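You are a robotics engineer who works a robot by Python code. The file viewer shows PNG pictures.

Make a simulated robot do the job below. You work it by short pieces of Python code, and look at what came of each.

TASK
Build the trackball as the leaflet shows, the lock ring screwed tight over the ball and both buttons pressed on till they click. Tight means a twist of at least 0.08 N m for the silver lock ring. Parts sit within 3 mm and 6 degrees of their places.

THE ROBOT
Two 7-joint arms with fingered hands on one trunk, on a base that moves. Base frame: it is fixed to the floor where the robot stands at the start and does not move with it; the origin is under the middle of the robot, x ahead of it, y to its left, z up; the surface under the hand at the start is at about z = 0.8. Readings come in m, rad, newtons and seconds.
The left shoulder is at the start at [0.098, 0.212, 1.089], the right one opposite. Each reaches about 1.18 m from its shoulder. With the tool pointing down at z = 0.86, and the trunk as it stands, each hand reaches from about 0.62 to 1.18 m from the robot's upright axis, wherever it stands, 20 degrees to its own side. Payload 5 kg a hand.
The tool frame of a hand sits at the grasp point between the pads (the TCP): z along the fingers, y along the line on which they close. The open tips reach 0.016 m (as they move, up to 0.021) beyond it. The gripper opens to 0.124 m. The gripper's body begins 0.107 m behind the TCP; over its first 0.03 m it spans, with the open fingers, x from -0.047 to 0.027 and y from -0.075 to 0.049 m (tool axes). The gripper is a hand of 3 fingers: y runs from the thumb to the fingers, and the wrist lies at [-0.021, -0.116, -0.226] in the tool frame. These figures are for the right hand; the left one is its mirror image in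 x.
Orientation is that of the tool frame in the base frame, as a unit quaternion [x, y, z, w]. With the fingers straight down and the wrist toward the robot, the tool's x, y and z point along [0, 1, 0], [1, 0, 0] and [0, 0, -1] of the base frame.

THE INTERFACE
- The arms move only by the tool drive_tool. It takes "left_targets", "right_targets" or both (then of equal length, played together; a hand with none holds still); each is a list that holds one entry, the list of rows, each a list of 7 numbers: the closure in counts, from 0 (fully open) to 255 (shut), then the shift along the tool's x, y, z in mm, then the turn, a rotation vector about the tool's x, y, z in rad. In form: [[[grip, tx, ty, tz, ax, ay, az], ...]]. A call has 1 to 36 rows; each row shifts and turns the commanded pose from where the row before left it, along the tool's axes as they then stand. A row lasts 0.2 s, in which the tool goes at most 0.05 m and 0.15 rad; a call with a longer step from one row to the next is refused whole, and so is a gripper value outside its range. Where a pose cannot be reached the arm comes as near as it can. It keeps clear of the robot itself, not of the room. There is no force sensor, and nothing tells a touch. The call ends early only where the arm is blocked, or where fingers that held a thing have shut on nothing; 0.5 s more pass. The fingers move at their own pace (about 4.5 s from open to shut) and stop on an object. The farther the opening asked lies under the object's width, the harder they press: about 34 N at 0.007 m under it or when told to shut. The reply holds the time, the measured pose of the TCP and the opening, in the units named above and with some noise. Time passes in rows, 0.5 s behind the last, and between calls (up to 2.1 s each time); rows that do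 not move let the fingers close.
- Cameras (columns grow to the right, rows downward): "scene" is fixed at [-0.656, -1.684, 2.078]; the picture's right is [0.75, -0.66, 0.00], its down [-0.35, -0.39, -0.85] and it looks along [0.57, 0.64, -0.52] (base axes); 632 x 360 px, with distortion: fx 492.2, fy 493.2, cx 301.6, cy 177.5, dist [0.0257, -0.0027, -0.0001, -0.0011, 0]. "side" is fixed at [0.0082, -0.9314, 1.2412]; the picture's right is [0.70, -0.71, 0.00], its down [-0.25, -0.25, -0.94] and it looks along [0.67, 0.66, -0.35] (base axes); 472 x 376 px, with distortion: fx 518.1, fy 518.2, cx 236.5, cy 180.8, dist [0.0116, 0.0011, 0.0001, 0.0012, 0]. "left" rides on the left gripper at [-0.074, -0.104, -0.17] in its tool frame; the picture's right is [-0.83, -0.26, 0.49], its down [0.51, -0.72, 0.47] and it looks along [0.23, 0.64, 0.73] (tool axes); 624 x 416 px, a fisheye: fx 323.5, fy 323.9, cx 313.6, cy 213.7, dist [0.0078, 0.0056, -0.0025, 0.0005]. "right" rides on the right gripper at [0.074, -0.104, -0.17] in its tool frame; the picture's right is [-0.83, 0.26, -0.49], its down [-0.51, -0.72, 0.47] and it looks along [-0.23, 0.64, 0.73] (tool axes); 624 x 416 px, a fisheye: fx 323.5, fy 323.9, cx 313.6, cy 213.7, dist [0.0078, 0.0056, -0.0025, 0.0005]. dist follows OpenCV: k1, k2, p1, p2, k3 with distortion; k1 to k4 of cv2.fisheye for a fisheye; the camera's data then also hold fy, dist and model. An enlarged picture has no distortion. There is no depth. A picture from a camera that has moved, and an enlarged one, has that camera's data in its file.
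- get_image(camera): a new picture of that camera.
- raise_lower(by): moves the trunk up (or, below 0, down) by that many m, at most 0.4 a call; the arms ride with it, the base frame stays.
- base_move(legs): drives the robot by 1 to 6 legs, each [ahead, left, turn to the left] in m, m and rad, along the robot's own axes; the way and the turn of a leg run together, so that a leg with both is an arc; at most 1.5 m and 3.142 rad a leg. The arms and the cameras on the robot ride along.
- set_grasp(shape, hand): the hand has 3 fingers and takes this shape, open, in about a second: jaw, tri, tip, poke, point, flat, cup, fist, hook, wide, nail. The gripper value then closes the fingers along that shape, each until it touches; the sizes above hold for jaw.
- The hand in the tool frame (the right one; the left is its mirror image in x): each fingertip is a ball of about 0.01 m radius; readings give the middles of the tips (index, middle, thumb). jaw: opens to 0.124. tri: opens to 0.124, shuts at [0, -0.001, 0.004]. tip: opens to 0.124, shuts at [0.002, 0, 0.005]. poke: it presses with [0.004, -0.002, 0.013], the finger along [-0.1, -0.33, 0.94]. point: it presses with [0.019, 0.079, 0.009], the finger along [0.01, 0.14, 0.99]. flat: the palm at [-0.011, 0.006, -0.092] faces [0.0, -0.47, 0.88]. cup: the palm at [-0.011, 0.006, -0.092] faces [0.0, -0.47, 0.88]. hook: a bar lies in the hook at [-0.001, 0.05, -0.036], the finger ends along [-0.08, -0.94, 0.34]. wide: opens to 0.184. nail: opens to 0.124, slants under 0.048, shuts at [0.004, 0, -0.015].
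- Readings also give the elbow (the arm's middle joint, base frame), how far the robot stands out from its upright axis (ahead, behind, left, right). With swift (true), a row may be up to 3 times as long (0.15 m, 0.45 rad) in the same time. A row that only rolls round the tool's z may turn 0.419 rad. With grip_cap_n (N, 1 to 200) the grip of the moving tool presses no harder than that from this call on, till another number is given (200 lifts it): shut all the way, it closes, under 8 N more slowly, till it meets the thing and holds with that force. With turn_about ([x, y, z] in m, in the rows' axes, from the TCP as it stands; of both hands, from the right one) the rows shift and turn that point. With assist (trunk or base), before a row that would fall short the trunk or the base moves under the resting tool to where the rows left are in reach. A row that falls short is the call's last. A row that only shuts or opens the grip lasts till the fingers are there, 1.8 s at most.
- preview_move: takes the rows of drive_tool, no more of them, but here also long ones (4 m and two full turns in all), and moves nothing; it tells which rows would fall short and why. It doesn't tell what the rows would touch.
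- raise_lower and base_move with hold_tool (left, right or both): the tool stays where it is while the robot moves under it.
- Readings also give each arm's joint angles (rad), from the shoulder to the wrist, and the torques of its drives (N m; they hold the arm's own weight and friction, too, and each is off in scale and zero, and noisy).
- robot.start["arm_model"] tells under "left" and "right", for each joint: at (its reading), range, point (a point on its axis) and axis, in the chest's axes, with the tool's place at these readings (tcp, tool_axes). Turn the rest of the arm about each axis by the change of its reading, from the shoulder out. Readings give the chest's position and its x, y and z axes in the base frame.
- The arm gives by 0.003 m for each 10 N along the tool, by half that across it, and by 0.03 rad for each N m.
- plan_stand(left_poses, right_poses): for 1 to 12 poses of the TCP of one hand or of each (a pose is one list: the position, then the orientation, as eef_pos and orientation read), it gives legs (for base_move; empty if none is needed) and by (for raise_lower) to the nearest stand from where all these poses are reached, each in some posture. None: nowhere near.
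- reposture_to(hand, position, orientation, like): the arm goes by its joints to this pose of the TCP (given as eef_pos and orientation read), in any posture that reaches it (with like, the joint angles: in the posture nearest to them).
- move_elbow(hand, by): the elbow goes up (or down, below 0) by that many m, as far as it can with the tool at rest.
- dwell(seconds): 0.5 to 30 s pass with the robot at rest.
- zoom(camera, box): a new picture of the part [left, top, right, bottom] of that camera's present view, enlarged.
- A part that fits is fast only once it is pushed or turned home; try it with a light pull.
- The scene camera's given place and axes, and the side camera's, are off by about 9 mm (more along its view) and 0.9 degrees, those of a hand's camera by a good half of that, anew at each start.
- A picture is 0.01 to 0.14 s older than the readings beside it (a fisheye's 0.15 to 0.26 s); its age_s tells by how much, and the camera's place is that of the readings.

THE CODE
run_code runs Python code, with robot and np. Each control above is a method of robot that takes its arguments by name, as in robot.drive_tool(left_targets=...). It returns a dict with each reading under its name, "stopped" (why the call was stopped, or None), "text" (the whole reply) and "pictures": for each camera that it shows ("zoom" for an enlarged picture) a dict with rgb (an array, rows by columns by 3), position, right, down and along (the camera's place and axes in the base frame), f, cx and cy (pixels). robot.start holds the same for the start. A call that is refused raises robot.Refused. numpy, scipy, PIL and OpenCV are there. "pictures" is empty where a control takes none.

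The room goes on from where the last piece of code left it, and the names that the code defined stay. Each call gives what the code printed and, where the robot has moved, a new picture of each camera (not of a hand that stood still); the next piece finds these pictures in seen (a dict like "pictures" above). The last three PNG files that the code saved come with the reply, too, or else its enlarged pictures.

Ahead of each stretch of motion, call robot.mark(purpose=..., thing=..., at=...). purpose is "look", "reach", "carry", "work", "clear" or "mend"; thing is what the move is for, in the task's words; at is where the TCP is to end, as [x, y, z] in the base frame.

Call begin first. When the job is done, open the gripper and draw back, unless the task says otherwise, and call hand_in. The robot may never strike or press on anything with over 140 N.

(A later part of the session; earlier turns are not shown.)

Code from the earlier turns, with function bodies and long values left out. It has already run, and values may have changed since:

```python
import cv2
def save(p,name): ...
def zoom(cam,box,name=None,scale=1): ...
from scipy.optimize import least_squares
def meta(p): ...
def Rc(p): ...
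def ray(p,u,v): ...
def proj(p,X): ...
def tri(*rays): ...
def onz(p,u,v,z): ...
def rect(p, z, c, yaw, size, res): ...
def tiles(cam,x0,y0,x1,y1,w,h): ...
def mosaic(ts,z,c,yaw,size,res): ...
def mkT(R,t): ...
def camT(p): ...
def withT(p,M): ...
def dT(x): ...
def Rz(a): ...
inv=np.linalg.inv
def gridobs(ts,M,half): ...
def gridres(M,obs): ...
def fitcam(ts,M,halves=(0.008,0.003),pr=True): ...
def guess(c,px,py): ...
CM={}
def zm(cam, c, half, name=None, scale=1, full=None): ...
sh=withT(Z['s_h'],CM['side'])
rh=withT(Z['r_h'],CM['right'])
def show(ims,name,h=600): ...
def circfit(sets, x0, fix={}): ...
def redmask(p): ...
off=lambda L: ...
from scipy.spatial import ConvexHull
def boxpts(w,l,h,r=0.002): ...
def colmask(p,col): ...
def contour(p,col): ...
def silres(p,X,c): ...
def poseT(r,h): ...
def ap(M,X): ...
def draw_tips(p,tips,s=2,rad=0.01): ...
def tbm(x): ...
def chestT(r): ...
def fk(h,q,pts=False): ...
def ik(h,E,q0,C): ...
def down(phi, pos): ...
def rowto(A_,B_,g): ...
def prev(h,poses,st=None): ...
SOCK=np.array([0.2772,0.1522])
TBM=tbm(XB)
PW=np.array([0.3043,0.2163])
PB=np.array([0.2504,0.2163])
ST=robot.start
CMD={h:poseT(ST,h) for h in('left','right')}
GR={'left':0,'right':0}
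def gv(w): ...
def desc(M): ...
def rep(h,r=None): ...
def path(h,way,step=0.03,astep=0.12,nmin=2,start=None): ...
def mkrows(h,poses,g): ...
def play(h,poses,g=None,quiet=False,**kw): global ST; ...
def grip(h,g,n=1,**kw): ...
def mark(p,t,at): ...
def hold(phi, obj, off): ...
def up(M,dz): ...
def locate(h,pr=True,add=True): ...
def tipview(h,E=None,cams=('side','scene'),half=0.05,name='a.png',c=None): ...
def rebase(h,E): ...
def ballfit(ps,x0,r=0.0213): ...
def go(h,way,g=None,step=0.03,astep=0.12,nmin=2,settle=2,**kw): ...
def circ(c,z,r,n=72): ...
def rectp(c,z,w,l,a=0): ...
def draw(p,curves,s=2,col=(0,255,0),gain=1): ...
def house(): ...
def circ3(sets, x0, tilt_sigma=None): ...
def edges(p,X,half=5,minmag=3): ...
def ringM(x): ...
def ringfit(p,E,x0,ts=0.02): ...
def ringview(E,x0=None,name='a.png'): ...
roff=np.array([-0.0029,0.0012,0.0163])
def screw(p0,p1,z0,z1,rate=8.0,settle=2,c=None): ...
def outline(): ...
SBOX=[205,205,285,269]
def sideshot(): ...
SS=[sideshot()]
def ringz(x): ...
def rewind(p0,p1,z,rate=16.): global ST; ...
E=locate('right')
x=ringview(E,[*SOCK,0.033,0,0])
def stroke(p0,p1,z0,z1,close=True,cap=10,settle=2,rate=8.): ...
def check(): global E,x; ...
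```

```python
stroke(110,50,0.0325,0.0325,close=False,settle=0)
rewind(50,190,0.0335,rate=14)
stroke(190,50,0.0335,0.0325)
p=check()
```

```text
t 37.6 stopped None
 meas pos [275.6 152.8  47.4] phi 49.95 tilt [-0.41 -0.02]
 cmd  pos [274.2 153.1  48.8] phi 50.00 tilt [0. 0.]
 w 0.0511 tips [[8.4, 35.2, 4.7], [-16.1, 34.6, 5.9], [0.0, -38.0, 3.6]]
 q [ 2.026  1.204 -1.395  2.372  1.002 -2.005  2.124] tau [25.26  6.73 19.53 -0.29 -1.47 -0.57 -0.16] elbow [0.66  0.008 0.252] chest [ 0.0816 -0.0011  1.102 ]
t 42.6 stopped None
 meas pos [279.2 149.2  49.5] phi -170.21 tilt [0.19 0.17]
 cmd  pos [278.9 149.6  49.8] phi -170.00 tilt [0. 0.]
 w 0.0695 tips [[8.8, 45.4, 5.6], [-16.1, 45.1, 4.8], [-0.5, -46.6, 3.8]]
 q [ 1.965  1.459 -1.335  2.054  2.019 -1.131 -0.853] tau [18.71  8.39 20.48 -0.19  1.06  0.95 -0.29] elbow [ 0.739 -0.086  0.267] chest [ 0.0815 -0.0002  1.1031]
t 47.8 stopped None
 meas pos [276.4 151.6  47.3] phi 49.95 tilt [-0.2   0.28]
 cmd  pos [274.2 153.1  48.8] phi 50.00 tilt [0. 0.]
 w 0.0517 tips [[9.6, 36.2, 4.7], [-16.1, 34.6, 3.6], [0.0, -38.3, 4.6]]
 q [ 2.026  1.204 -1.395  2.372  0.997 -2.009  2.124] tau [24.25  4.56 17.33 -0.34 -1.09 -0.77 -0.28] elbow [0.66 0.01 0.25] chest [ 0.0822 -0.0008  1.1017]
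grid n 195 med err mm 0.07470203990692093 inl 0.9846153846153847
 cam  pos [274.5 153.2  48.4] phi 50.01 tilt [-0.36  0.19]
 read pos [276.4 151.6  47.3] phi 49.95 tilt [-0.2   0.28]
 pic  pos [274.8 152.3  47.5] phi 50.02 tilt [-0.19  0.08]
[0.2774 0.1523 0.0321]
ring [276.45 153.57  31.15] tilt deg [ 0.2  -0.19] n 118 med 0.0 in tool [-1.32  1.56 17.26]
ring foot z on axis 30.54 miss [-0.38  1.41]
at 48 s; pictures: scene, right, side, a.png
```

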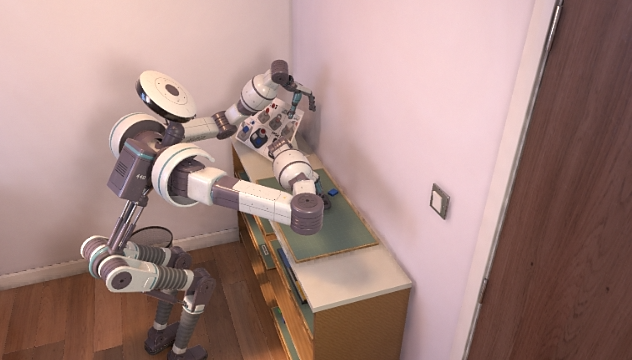

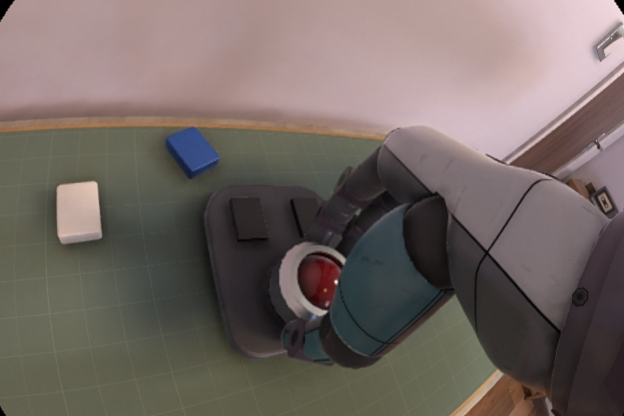

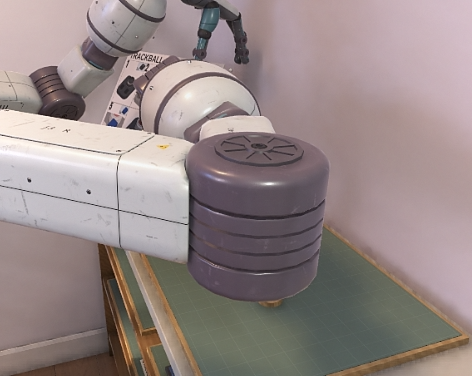

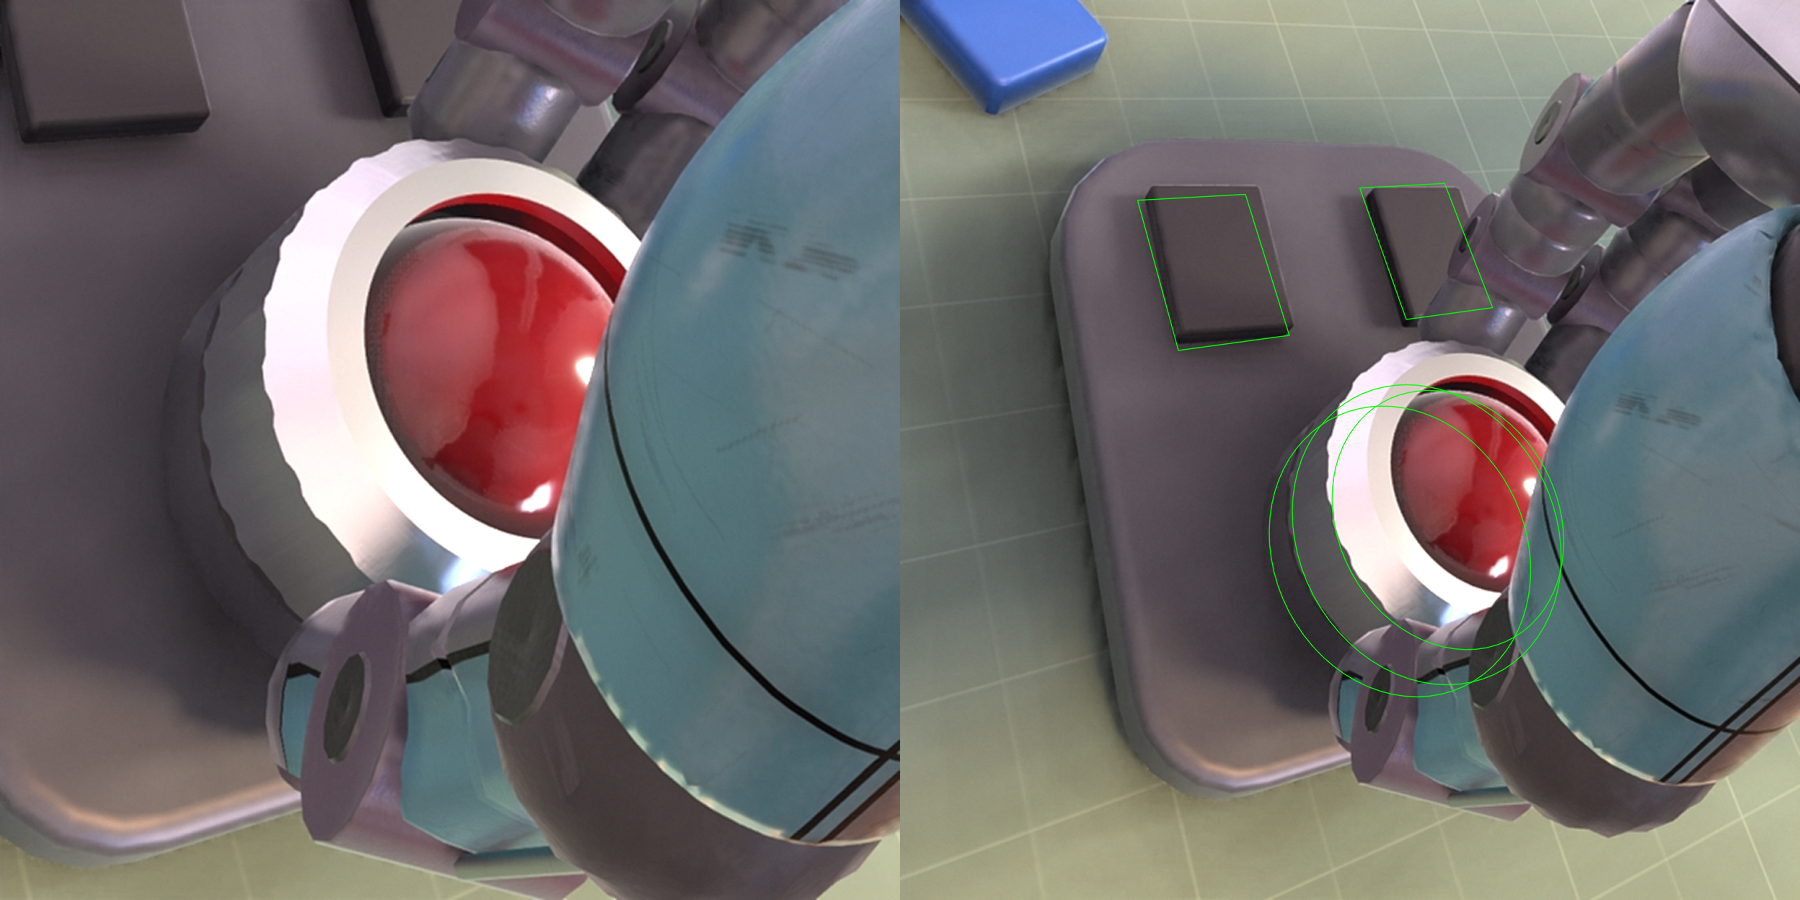

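```python
def hpts(w,l,vc,rc,rf=0.003,h=0.018):
    P=[]
    for sx in(-1,1):
        for sy in(-1,1):
            for a in np.linspace(0,np.pi/2,7):
                c=np.array([sx*(w/2-rc),vc+sy*(l/2-rc)]);d=np.array([sx*np.cos(a),sy*np.sin(a)])
                for b in np.linspace(0,np.pi/2,4):
                    q=c+(rc-rf+rf*np.cos(b))*d; P.append([*q,h-rf+rf*np.sin(b)]); P.append([*q,rf-rf*np.sin(b)])
    return np.array(P)
def siledges(p,X,half):
    uv=proj(p,X); V=uv[ConvexHull(uv).vertices]; H,W=p['rgb'].shape[:2]
    im=cv2.GaussianBlur(p['rgb'].astype(np.float32),(0,0),0.8); gr=(im[...,1]-0.5*(im[...,0]+im[...,2]))/(im.mean(2)+5)
    out=[]; s=np.arange(-half-5,half+5.01,0.5)
    for a,b in zip(V,np.roll(V,-1,0)):
        L=np.linalg.norm(b-a); t=(b-a)/L; n=np.array([t[1],-t[0]])
        for k in np.arange(2,L,6):
            P=(a+t*k+np.outer(s,n)).astype(np.float32)
            if P.min()<1 or P[:,0].max()>W-2 or P[:,1].max()>H-2: continue
            g=cv2.remap(gr,P[None,:,0],P[None,:,1],cv2.INTER_LINEAR)[0]; col=cv2.remap(im,P[None,:,0],P[None,:,1],cv2.INTER_LINEAR)[0]
            if g[:4].mean()<0 and g[-4:].mean()>0.04 and col[-1,1]>col[-1,2]+2 and col[0].mean()<130:
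                i=np.where(g<0.02)[0].max(); out.append(P[i]+0.25*n)
    return np.array(out).reshape(-1,2)
def housefit(ps,x0,dims=None,halves=(30,12,5)):
    x=np.array(x0,float)
    mod=(lambda x: HP@Rz(x[2]).T+[x[0],x[1],0]) if dims is None else (lambda x: hpts(*x)+[*SOCK0,0])
    for half in halves:
        cs=[(p,siledges(p,mod(x),half)) for p in ps]
        s=least_squares(lambda x:np.concatenate([silres(p,mod(x),c) for p,c in cs]),x,x_scale=0.01,loss='soft_l1' if half>6 else 'cauchy',f_scale=0.2); x=s.x
    return x,len(s.fun),np.median(abs(s.fun))
SOCK0=SOCK.copy(); PW0=PW-SOCK0; PB0=PB-SOCK0
d,n,e=housefit([sh,rh],[0.115,0.137,0.03,0.024,0.003],dims=True,halves=(15,8,5)); print(d,n,e)
HP=hpts(*d)
print(housefit([sh,rh],[*SOCK0,0]))
HY=0.
def sethouse(x):
    global SOCK,HY,PW,PB
    SOCK=np.array(x[:2]); HY=x[2]; R=Rz(HY)[:2,:2]; PW=SOCK+R@PW0; PB=SOCK+R@PB0
def house(): return [circ(SOCK,0.038,0.0254),circ(SOCK,0.030,0.030),circ(SOCK,0.018,0.030),rectp(PW,0.0233,0.0245,0.0345,HY),rectp(PB,0.0233,0.0245,0.0345,HY)]
def check(halves=(40,15,5)):
    global E,x
    E=locate('right'); print(ap(E,roff))
    ph=zm('right',[0.277,0.18,0.02],0.1)
    hx,n,e=housefit([ph],[*SOCK,HY],halves=halves); print('housing',(hx[:2]*1e3).round(2),'yaw',np.degrees(hx[2]).round(2),n,round(e,3)); sethouse(hx)
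    p=withT(zoom('right',[250,222,380,352]),CM['right'])
    x=ringfit(p,E,[*SOCK,x[2],0,0]); ringz(x)
    show([draw(p,[],gain=1.3),draw(ph,house()[1:],gain=1.5)],'a.png',900); return p
p=check()
```

```text
[0.1157 0.1388 0.0312 0.0213 0.0079] 353 0.7842625687977198
(array([ 0.2753,  0.1522, -0.0025]), 362, np.float64(0.40780493265087675))
grid n 195 med err mm 0.07260954074433945 inl 0.9846153846153847
 cam  pos [274.6 153.2  48.4] phi 50.01 tilt [-0.36  0.19]
 read pos [276.4 151.6  47.3] phi 49.95 tilt [-0.2   0.28]
 pic  pos [274.8 152.3  47.5] phi 50.02 tilt [-0.19  0.08]
[0.2774 0.1523 0.0321]
housing [275.42 153.91] yaw -3.35 105 0.238
ring [276.64 153.61  30.98] tilt deg [ 0.23 -0.28] n 120 med 0.01 in tool [-1.43  1.71 17.43]
ring foot z on axis 32.26 miss [ 0.18 -0.65]
at 48 s; pictures: a.png
```

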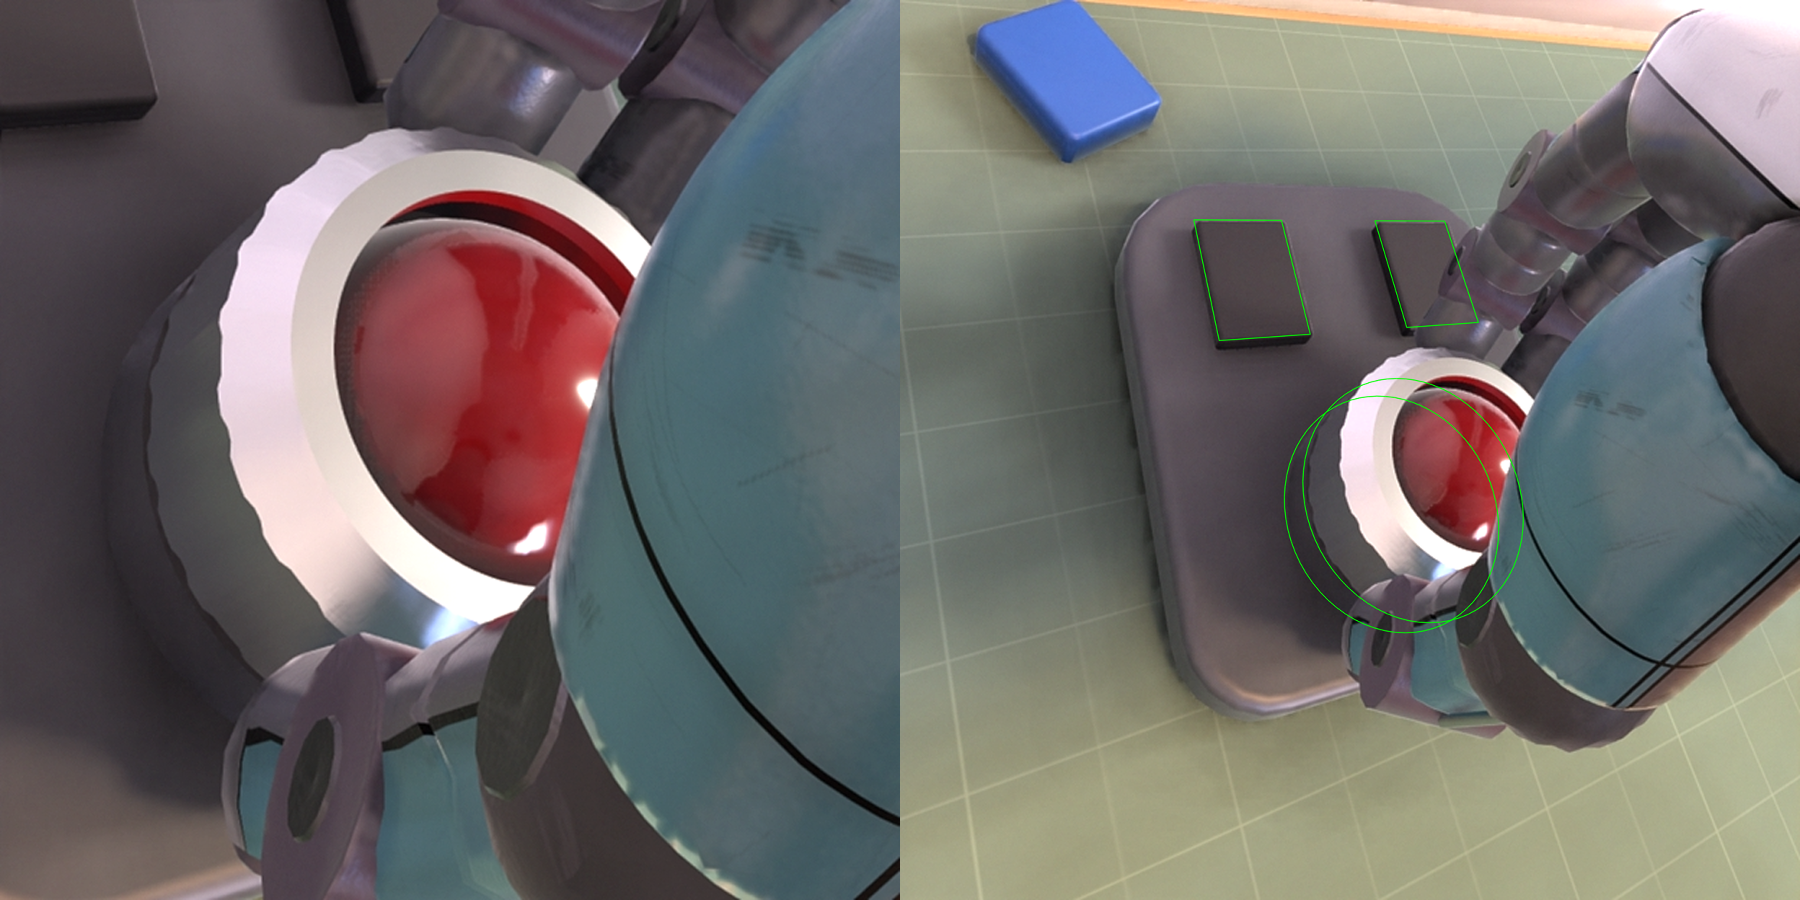

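```python
sethouse([0.2760,0.1533,HY])
AX=SOCK.copy()
def screw(p0,p1,z0,z1,rate=8.0,settle=2,c=None):
    c=AX if c is None else c
    n=int(np.ceil(abs(p1-p0)/rate)); t=np.arange(1,n+1)/n
    P=[hold(p0+(p1-p0)*s,[*c,z0+(z1-z0)*s],roff) for s in t]
    return P+[P[-1]]*settle
rewind(50,190,0.0332,rate=14)
RP=[]
def run(angles,z0,z1,close=True,cap=10):
    zs=np.linspace(z0,z1,len(angles))
    for i in range(len(angles)-1):
        y0=HY
        stroke(angles[i],angles[i+1],zs[i],zs[i+1],close=close and i==0,settle=0,cap=cap)
        RP.append(check())
        if abs(HY-y0)>np.radians(2.5) or ST['stopped']: print('STOP at',angles[i+1]); break
run([190,155,120],0.0318,0.0312)
show([draw(p,[],gain=1.3) for p in RP[-2:]],'b.png',800)
```

```text
t 52.2 stopped None
 meas pos [278.4 150.6  47.8] phi -169.98 tilt [-0.11 -0.03]
 cmd  pos [277.7 150.7  49.5] phi -170.00 tilt [0. 0.]
 w 0.0706 tips [[9.2, 43.5, 5.3], [-15.1, 44.0, 5.2], [0.5, -46.1, 4.4]]
 q [ 1.957  1.457 -1.328  2.049  2.021 -1.131 -0.862] tau [20.09  9.15 20.44  0.21  1.14  0.8  -0.32] elbow [ 0.739 -0.082  0.269] chest [ 0.081  -0.0003  1.1045]
t 54.4 stopped None
 meas pos [276.4 149.5  47.4] phi 154.61 tilt [-0.11  0.  ]
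 cmd  pos [275.9 150.2  47.8] phi 155.00 tilt [0. 0.]
 w 0.0532 tips [[9.2, 36.1, 4.4], [-15.4, 36.6, 4.0], [0.4, -38.1, 2.9]]
 q [ 1.92   1.557 -1.311  2.232  1.599 -0.913 -0.07 ] tau [13.6   9.88 18.25  0.11  0.35  0.92 -0.18] elbow [ 0.765 -0.122  0.277] chest [0.081  0.     1.1045]
grid n 305 med err mm 0.08849930942959189 inl 0.9442622950819672
 cam  pos [276.6 151.   47.3] phi 157.80 tilt [0.09 0.05]
 read pos [276.4 149.5  47.4] phi 154.61 tilt [-0.11  0.  ]
 pic  pos [276.7 151.3  45.9] phi 154.74 tilt [0.08 0.06]
[0.2766 0.1542 0.031 ]
housing [275.65 153.38] yaw -3.68 135 0.217
ring [275.37 154.01  30.35] tilt deg [0.26 0.37] n 117 med 0.0 in tool [-2.29  2.27 16.98]
ring foot z on axis 31.02 miss [0.15 0.09]
t 55.8 stopped None
 meas pos [276.3 151.3  46.6] phi 119.85 tilt [-0.25 -0.04]
 cmd  pos [274.1 150.8  47.5] phi 120.00 tilt [0. 0.]
 w 0.0533 tips [[9.2, 36.1, 4.4], [-14.8, 35.3, 3.9], [-0.8, -38.1, 3.3]]
 q [ 1.885  1.539 -1.278  2.384  1.089 -1.093  0.838] tau [14.22  9.97 17.89 -0.55 -0.47  1.54 -0.15] elbow [ 0.757 -0.114  0.274] chest [ 0.081  -0.0002  1.1045]
grid n 330 med err mm 0.07957907921532503 inl 0.9424242424242424
 cam  pos [275.2 151.5  47.2] phi 123.87 tilt [-0.43 -0.01]
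 read pos [276.3 151.3  46.6] phi 119.85 tilt [-0.25 -0.04]
 pic  pos [275.9 150.9  45.7] phi 119.90 tilt [-0.09 -0.12]
[0.2768 0.1541 0.0309]
housing [274.9  153.41] yaw -3.57 113 0.167
ring [275.94 154.16  30.33] tilt deg [0.4  0.13] n 121 med 0.01 in tool [-2.2   1.74 16.85]
ring foot z on axis 31.12 miss [ 1.09 -0.02]
at 56 s; pictures: scene, right, side, a.png, b.png
```

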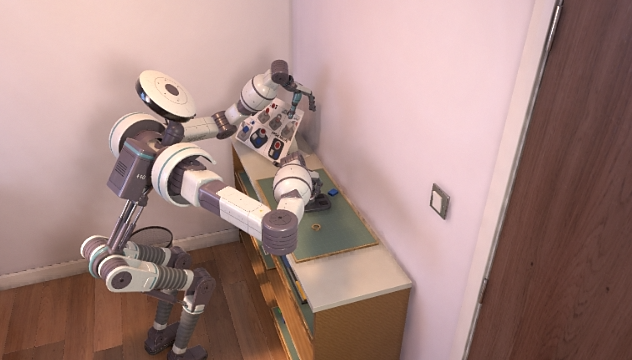

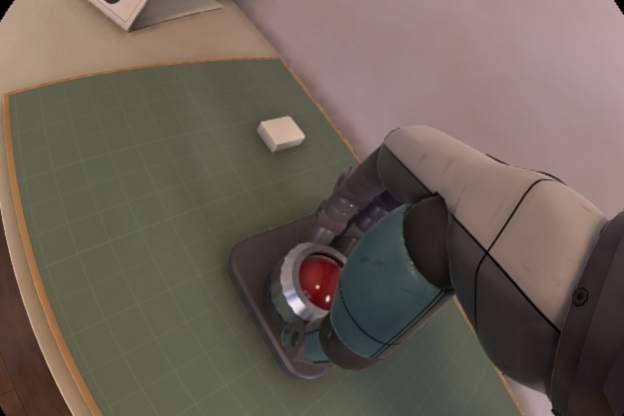

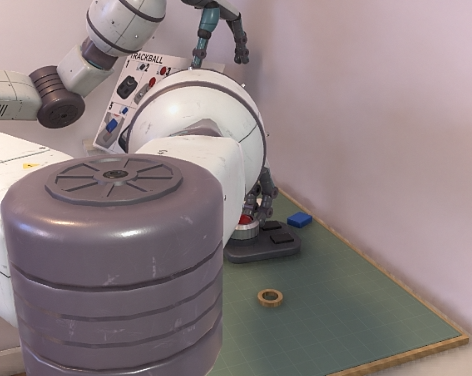

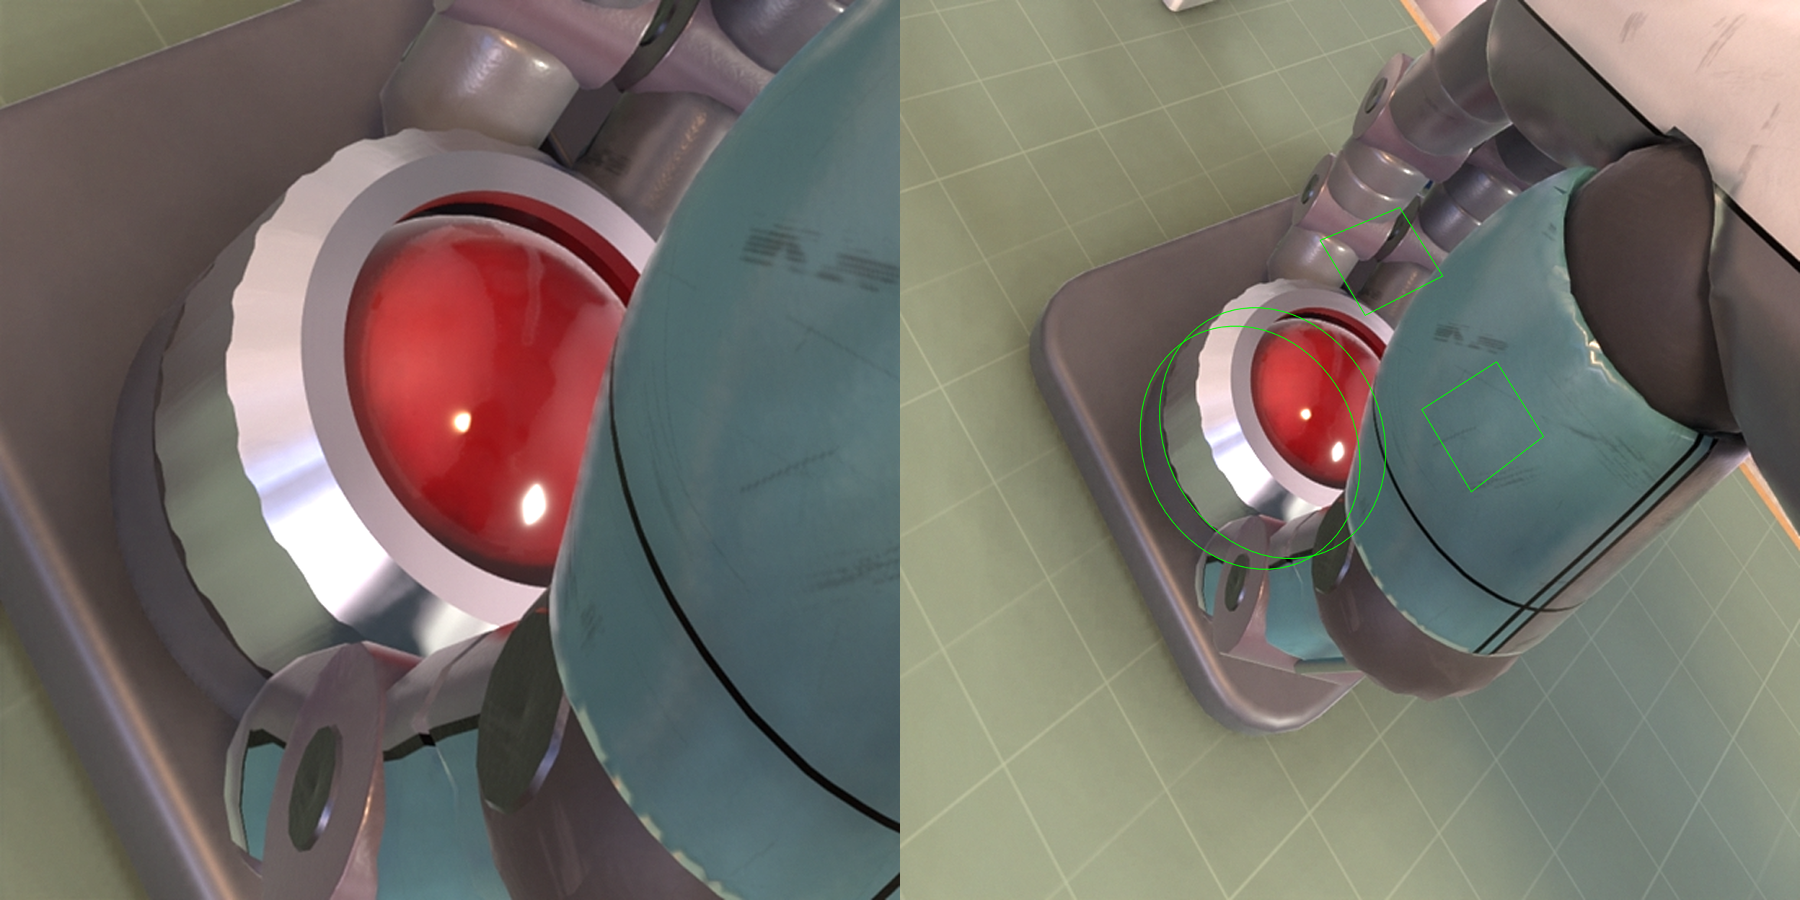

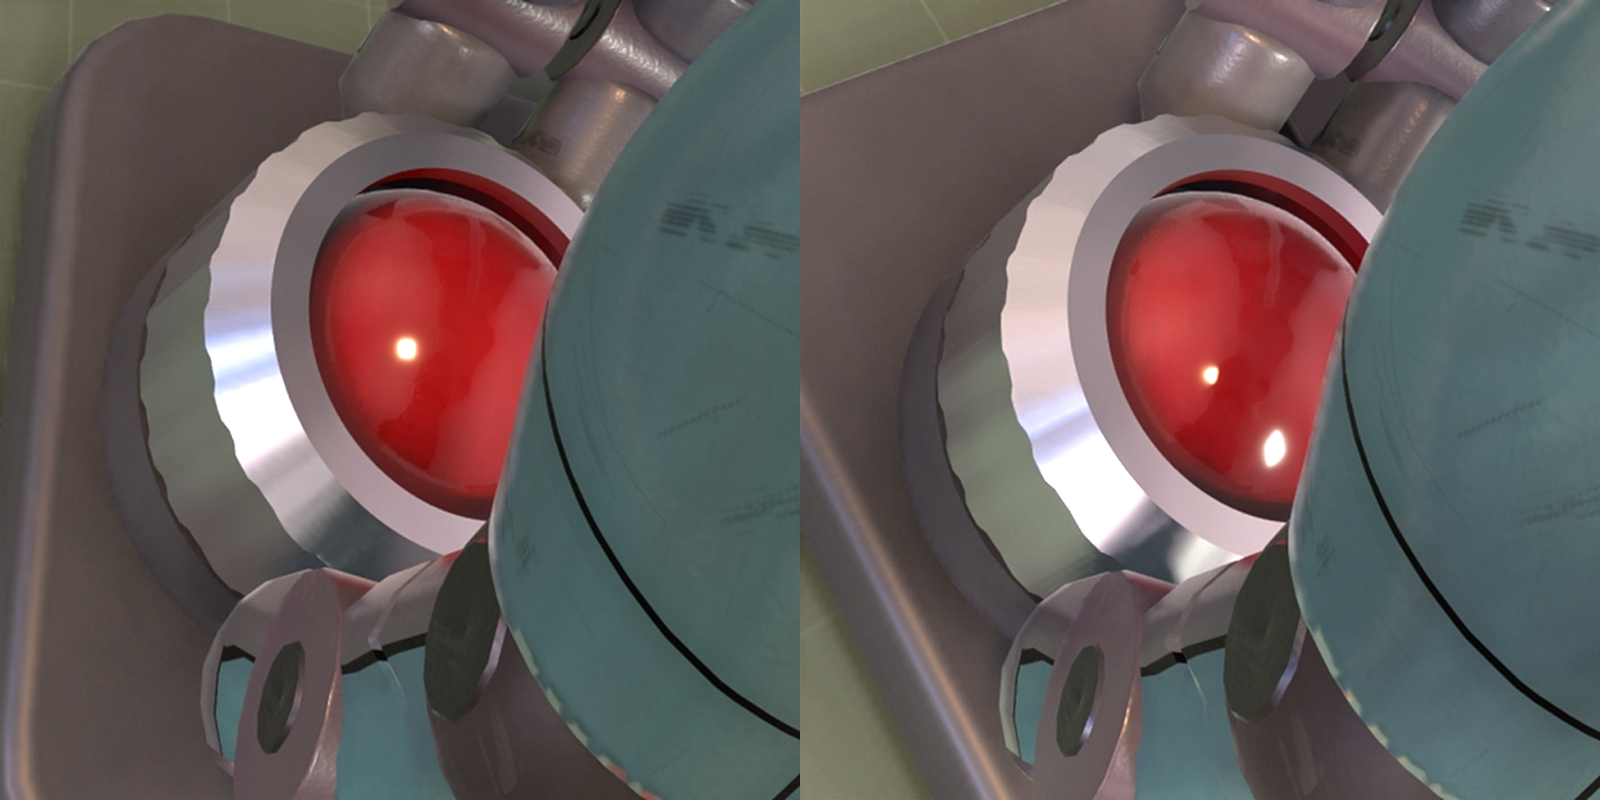

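```python
SS.append(sideshot())
show([draw(p,house()[3:],gain=1.3) for p in (SS[-2],SS[-1])],'c.png',752)
run([120,85,50],0.031,0.0305,close=False)
show([draw(p,[],gain=1.3) for p in RP[-2:]],'b.png',800)
```

```text
t 57.1 stopped None
 meas pos [274.9 151.3  46.4] phi 84.72 tilt [-0.35  0.11]
 cmd  pos [273.  152.4  47.1] phi 85.00 tilt [0. 0.]
 w 0.0529 tips [[9.0, 34.7, 5.1], [-14.8, 35.3, 3.9], [-0.8, -38.1, 3.3]]
 q [ 1.864  1.386 -1.241  2.442  0.887 -1.583  1.52 ] tau [18.02  9.37 16.19 -0.09 -1.14  0.77 -0.18] elbow [ 0.724 -0.06   0.252] chest [ 0.0812 -0.0003  1.1045]
grid n 257 med err mm 0.07206139971102643 inl 0.9494163424124513
 cam  pos [274.1 152.5  47. ] phi 87.67 tilt [-0.58  0.08]
 read pos [274.9 151.3  46.4] phi 84.72 tilt [-0.35  0.11]
 pic  pos [273.1 153.3  45.9] phi 84.74 tilt [-0.35  0.  ]
[0.2769 0.1536 0.0307]
housing [276.13 153.21] yaw -3.61 104 0.266
ring [276.35 153.81  30.51] tilt deg [ 0.29 -0.1 ] n 121 med 0.01 in tool [-2.36  1.42 16.51]
ring foot z on axis 31.16 miss [-0.12  0.09]
t 58.6 stopped None
 meas pos [274.6 153.5  46.1] phi 49.95 tilt [-0.3   0.21]
 cmd  pos [273.  154.2  46.8] phi 50.00 tilt [0. 0.]
 w 0.0527 tips [[7.6, 36.0, 5.0], [-16.5, 35.6, 4.2], [-0.6, -37.9, 3.0]]
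 q [ 2.012  1.199 -1.386  2.367  0.991 -2.009  2.122] tau [23.41  4.11 17.3  -1.11 -1.28  0.34 -0.14] elbow [0.659 0.008 0.25 ] chest [ 0.081  -0.0001  1.1031]
grid n 201 med err mm 0.07490514868452314 inl 0.9850746268656716
 cam  pos [272.9 154.   46.9] phi 51.16 tilt [-0.42  0.07]
 read pos [274.6 153.5  46.1] phi 49.95 tilt [-0.3   0.21]
 pic  pos [273.6 153.6  45.9] phi 50.04 tilt [-0.21 -0.02]
[0.2758 0.1531 0.0306]
housing [274.91 154.21] yaw -3.73 103 0.29
ring [276.2  153.95  30.13] tilt deg [ 0.29 -0.24] n 118 med 0.01 in tool [-2.66  2.09 16.76]
ring foot z on axis 31.5 miss [ 0.19 -0.67]
at 59 s; pictures: scene, right, side, c.png, a.png, b.png
```

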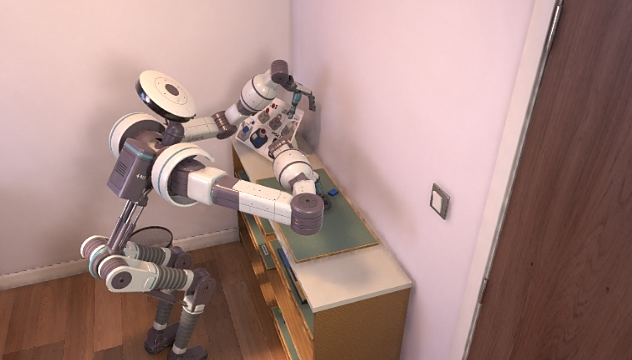

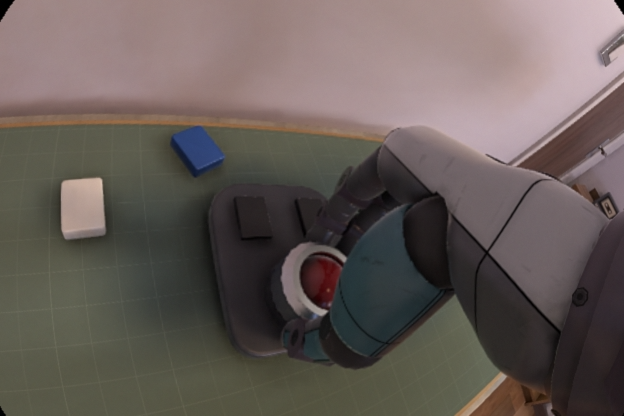

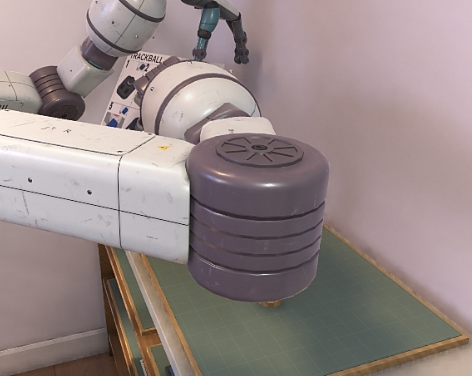

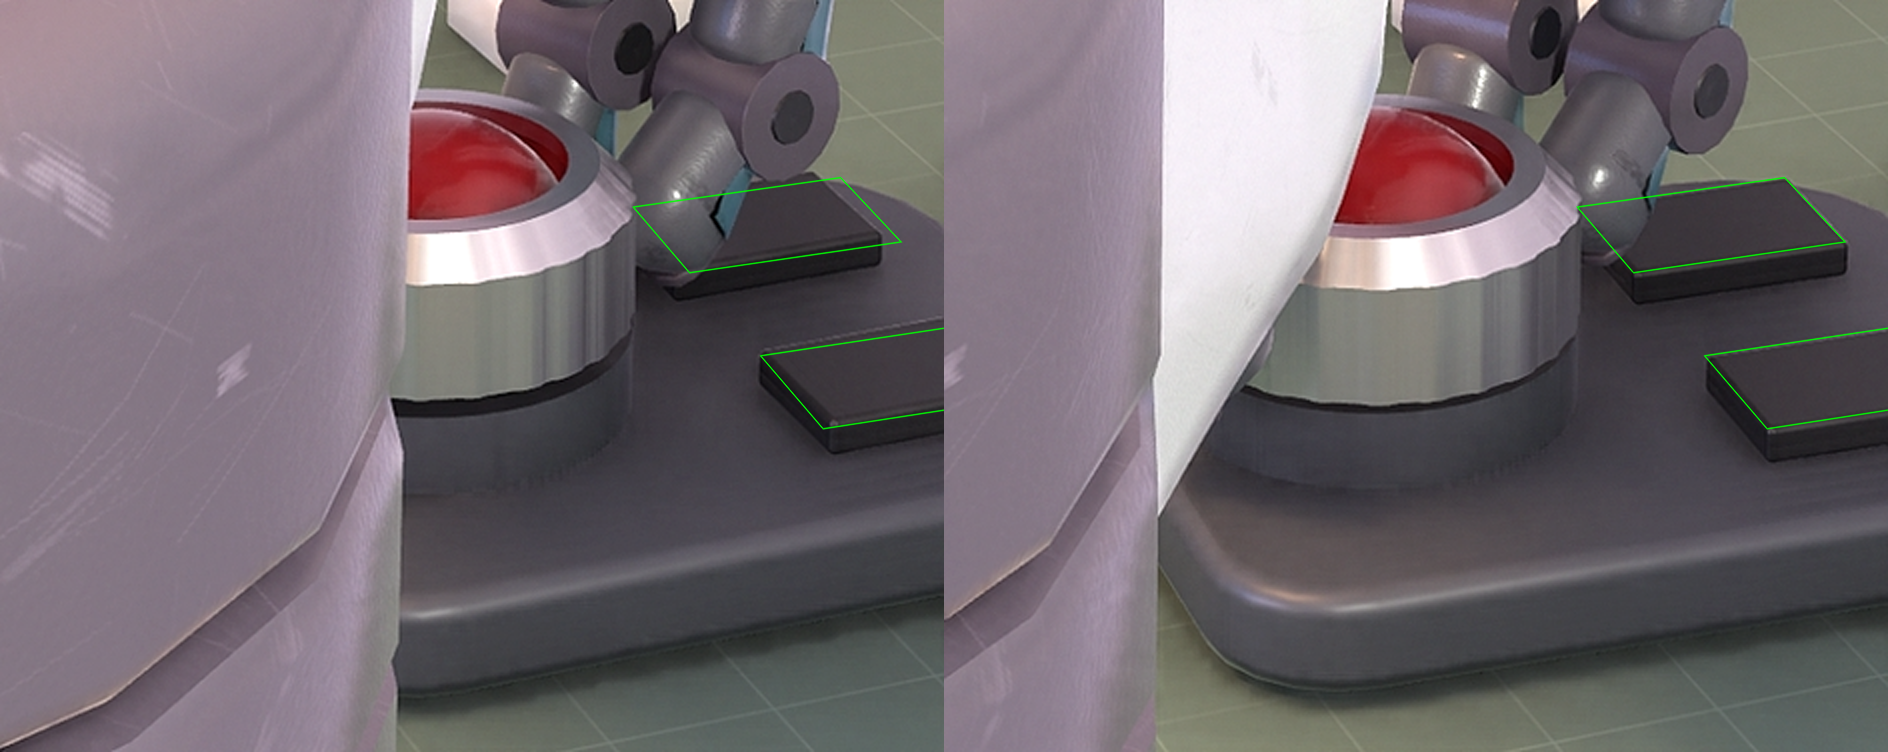

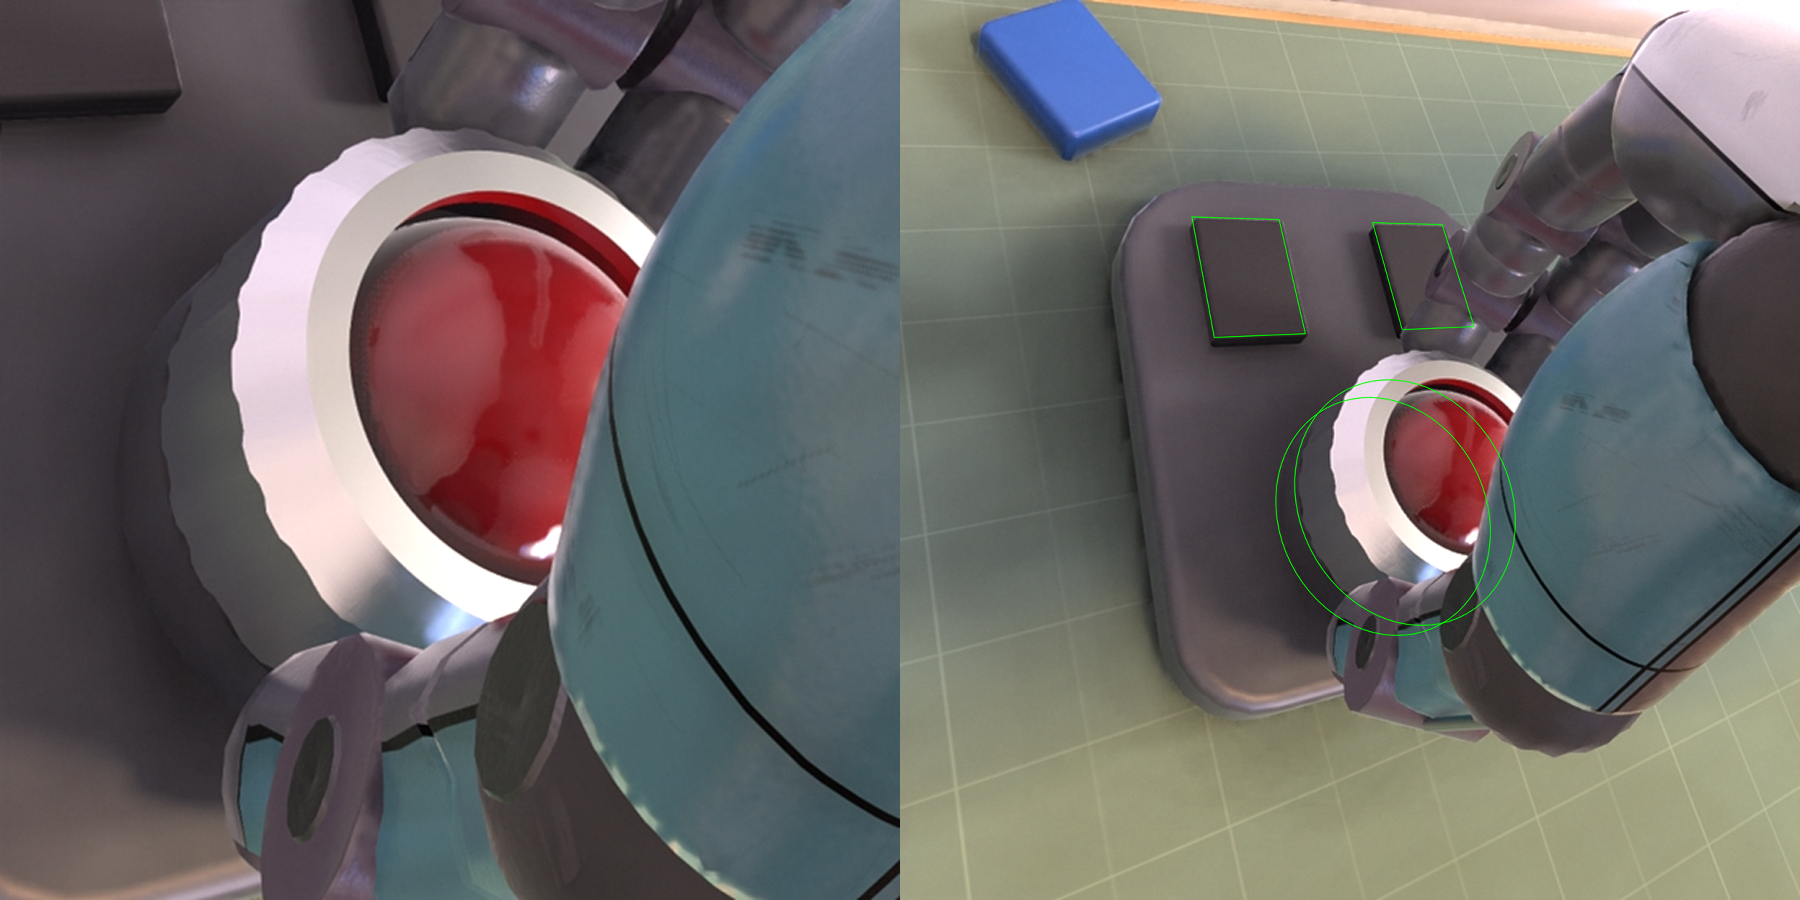

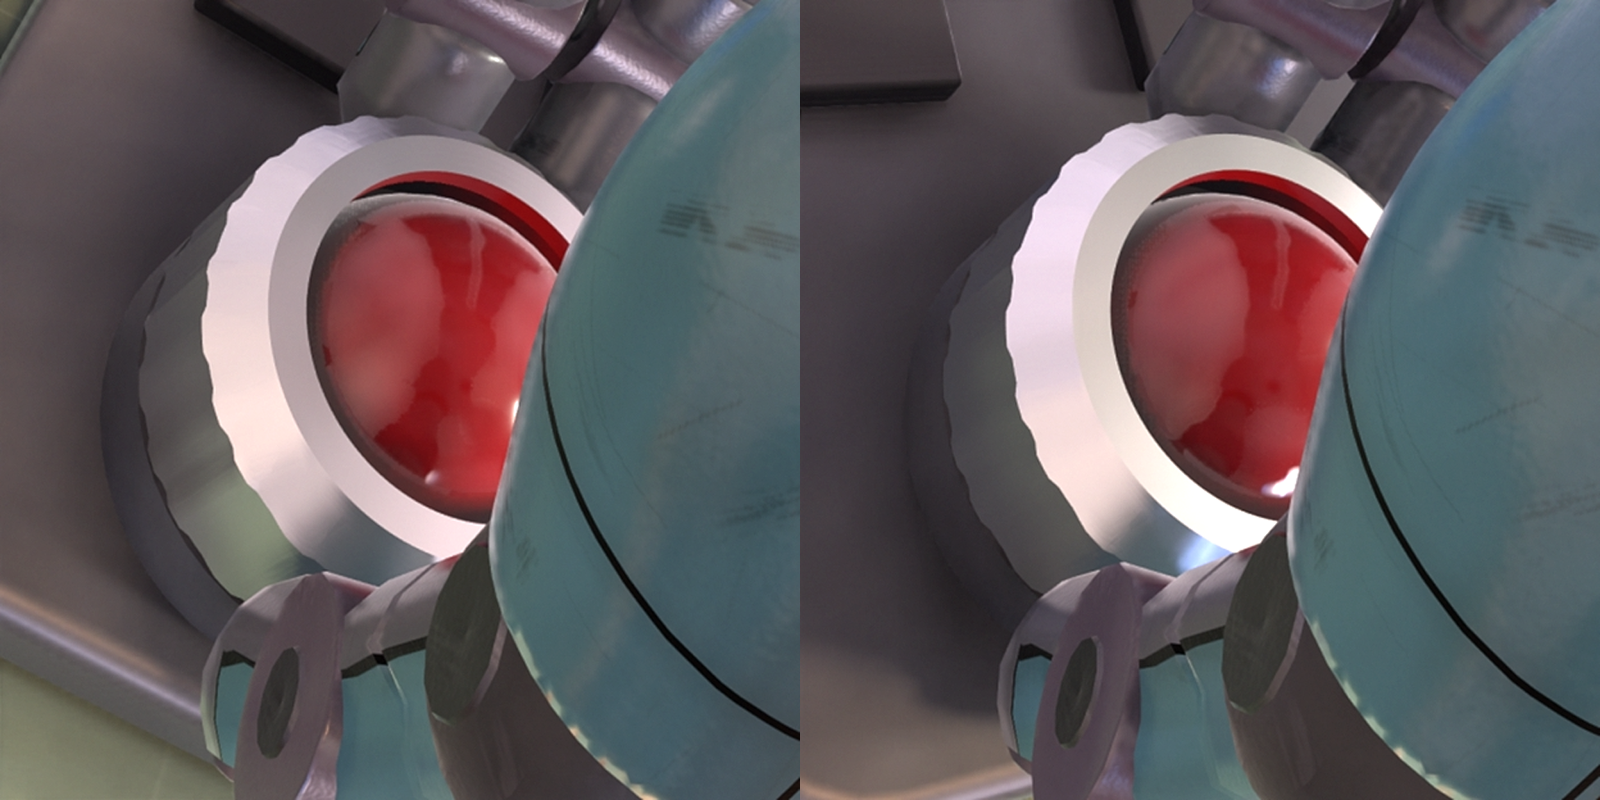

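```python
rewind(50,205,0.032,rate=14)
run([205,135,95,65],0.031,0.029)
show([draw(p,[],gain=1.3) for p in RP[-3:]],'b.png',620)
```

```text
t 63.3 stopped None
 meas pos [277.9 152.8  47.3] phi -154.95 tilt [-0.09  0.21]
 cmd  pos [277.2 152.1  48.3] phi -155.00 tilt [0. 0.]
 w 0.0682 tips [[8.6, 43.8, 4.7], [-16.3, 44.8, 5.8], [0.3, -46.0, 3.5]]
 q [ 1.965  1.389 -1.333  1.974  2.105 -1.276 -1.11 ] tau [22.32  8.04 20.22 -0.03  1.17  0.39 -0.12] elbow [ 0.721 -0.056  0.264] chest [0.0817 0.0003 1.104 ]
t 66.4 stopped None
 meas pos [277.1 151.9  44.7] phi 134.80 tilt [-0.09  0.13]
 cmd  pos [274.8 150.4  46.6] phi 135.00 tilt [0. 0.]
 w 0.0521 tips [[9.4, 35.9, 5.0], [-16.2, 35.0, 5.1], [0.0, -37.9, 3.4]]
 q [ 1.89   1.566 -1.292  2.325  1.276 -0.956  0.466] tau [12.35  9.01 17.97  1.3   0.19  1.29 -0.06] elbow [ 0.768 -0.127  0.28 ] chest [0.0817 0.0003 1.104 ]
grid n 323 med err mm 0.08394645321593841 inl 0.9380804953560371
 cam  pos [276.1 152.5  46.2] phi 137.59 tilt [-0.2  -0.25]
 read pos [277.1 151.9  44.7] phi 134.80 tilt [-0.09  0.13]
 pic  pos [277.7 152.1  45.4] phi 134.91 tilt [0.12 0.16]
[0.2771 0.1554 0.0299]
housing [275.92 153.59] yaw -4.0 104 0.182
ring [275.15 154.54  29.34] tilt deg [0.44 0.29] n 120 med 0.0 in tool [-0.91  2.07 16.84]
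ring foot z on axis 30.52 miss [-0.45 -0.1 ]
t 67.7 stopped None
 meas pos [275.2 151.7  44.2] phi 94.73 tilt [-0.37  0.49]
 cmd  pos [273.2 151.9  46. ] phi 95.00 tilt [0. 0.]
 w 0.0519 tips [[8.8, 34.6, 5.1], [-16.2, 35.0, 5.1], [0.9, -38.2, 4.1]]
 q [ 1.861  1.443 -1.25   2.44   0.902 -1.424  1.347] tau [17.67  8.76 18.1   0.58 -1.24  1.15  0.01] elbow [ 0.735 -0.077  0.259] chest [0.0819 0.0002 1.1039]
grid n 281 med err mm 0.08063580820144578 inl 0.9395017793594306
 cam  pos [274.4 152.7  45.7] phi 98.17 tilt [-0.33  0.07]
 read pos [275.2 151.7  44.2] phi 94.73 tilt [-0.37  0.49]
 pic  pos [273.6 153.   46.3] phi 94.82 tilt [-0.31  0.19]
[0.277  0.1543 0.0294]
housing [275.34 153.62] yaw -3.79 124 0.178
ring [275.81 154.33  29.51] tilt deg [0.37 0.03] n 121 med 0.0 in tool [-1.7   1.36 16.2 ]
ring foot z on axis 30.45 miss [ 0.16 -0.08]
t 69.1 stopped None
 meas pos [274.8 153.6  44. ] phi 64.97 tilt [0.01 0.32]
 cmd  pos [272.9 153.4  45.3] phi 65.00 tilt [0. 0.]
 w 0.0518 tips [[8.8, 34.6, 5.1], [-16.2, 35.0, 5.1], [0.9, -38.2, 4.1]]
 q [ 1.909  1.269 -1.288  2.41   0.899 -1.857  1.85 ] tau [19.03  6.09 15.75  1.1  -0.66  0.84 -0.18] elbow [ 0.683 -0.017  0.242] chest [0.0814 0.0001 1.1039]
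grid n 213 med err mm 0.07270436778823719 inl 0.9671361502347418
 cam  pos [273.2 153.9  44.9] phi 65.39 tilt [-0.32 -0.04]
 read pos [274.8 153.6  44. ] phi 64.97 tilt [0.01 0.32]
 pic  pos [273.1 153.2  42.3] phi 65.12 tilt [-0.04  0.08]
[0.2762 0.1537 0.0286]
housing [274.95 154.46] yaw -4.21 98 0.267
ring [275.96 154.03  29.39] tilt deg [ 0.28 -0.16] n 120 med 0.0 in tool [-2.54  1.35 15.47]
ring foot z on axis 30.1 miss [ 0.47 -0.81]
at 69 s; pictures: scene, right, side, a.png, b.png
```

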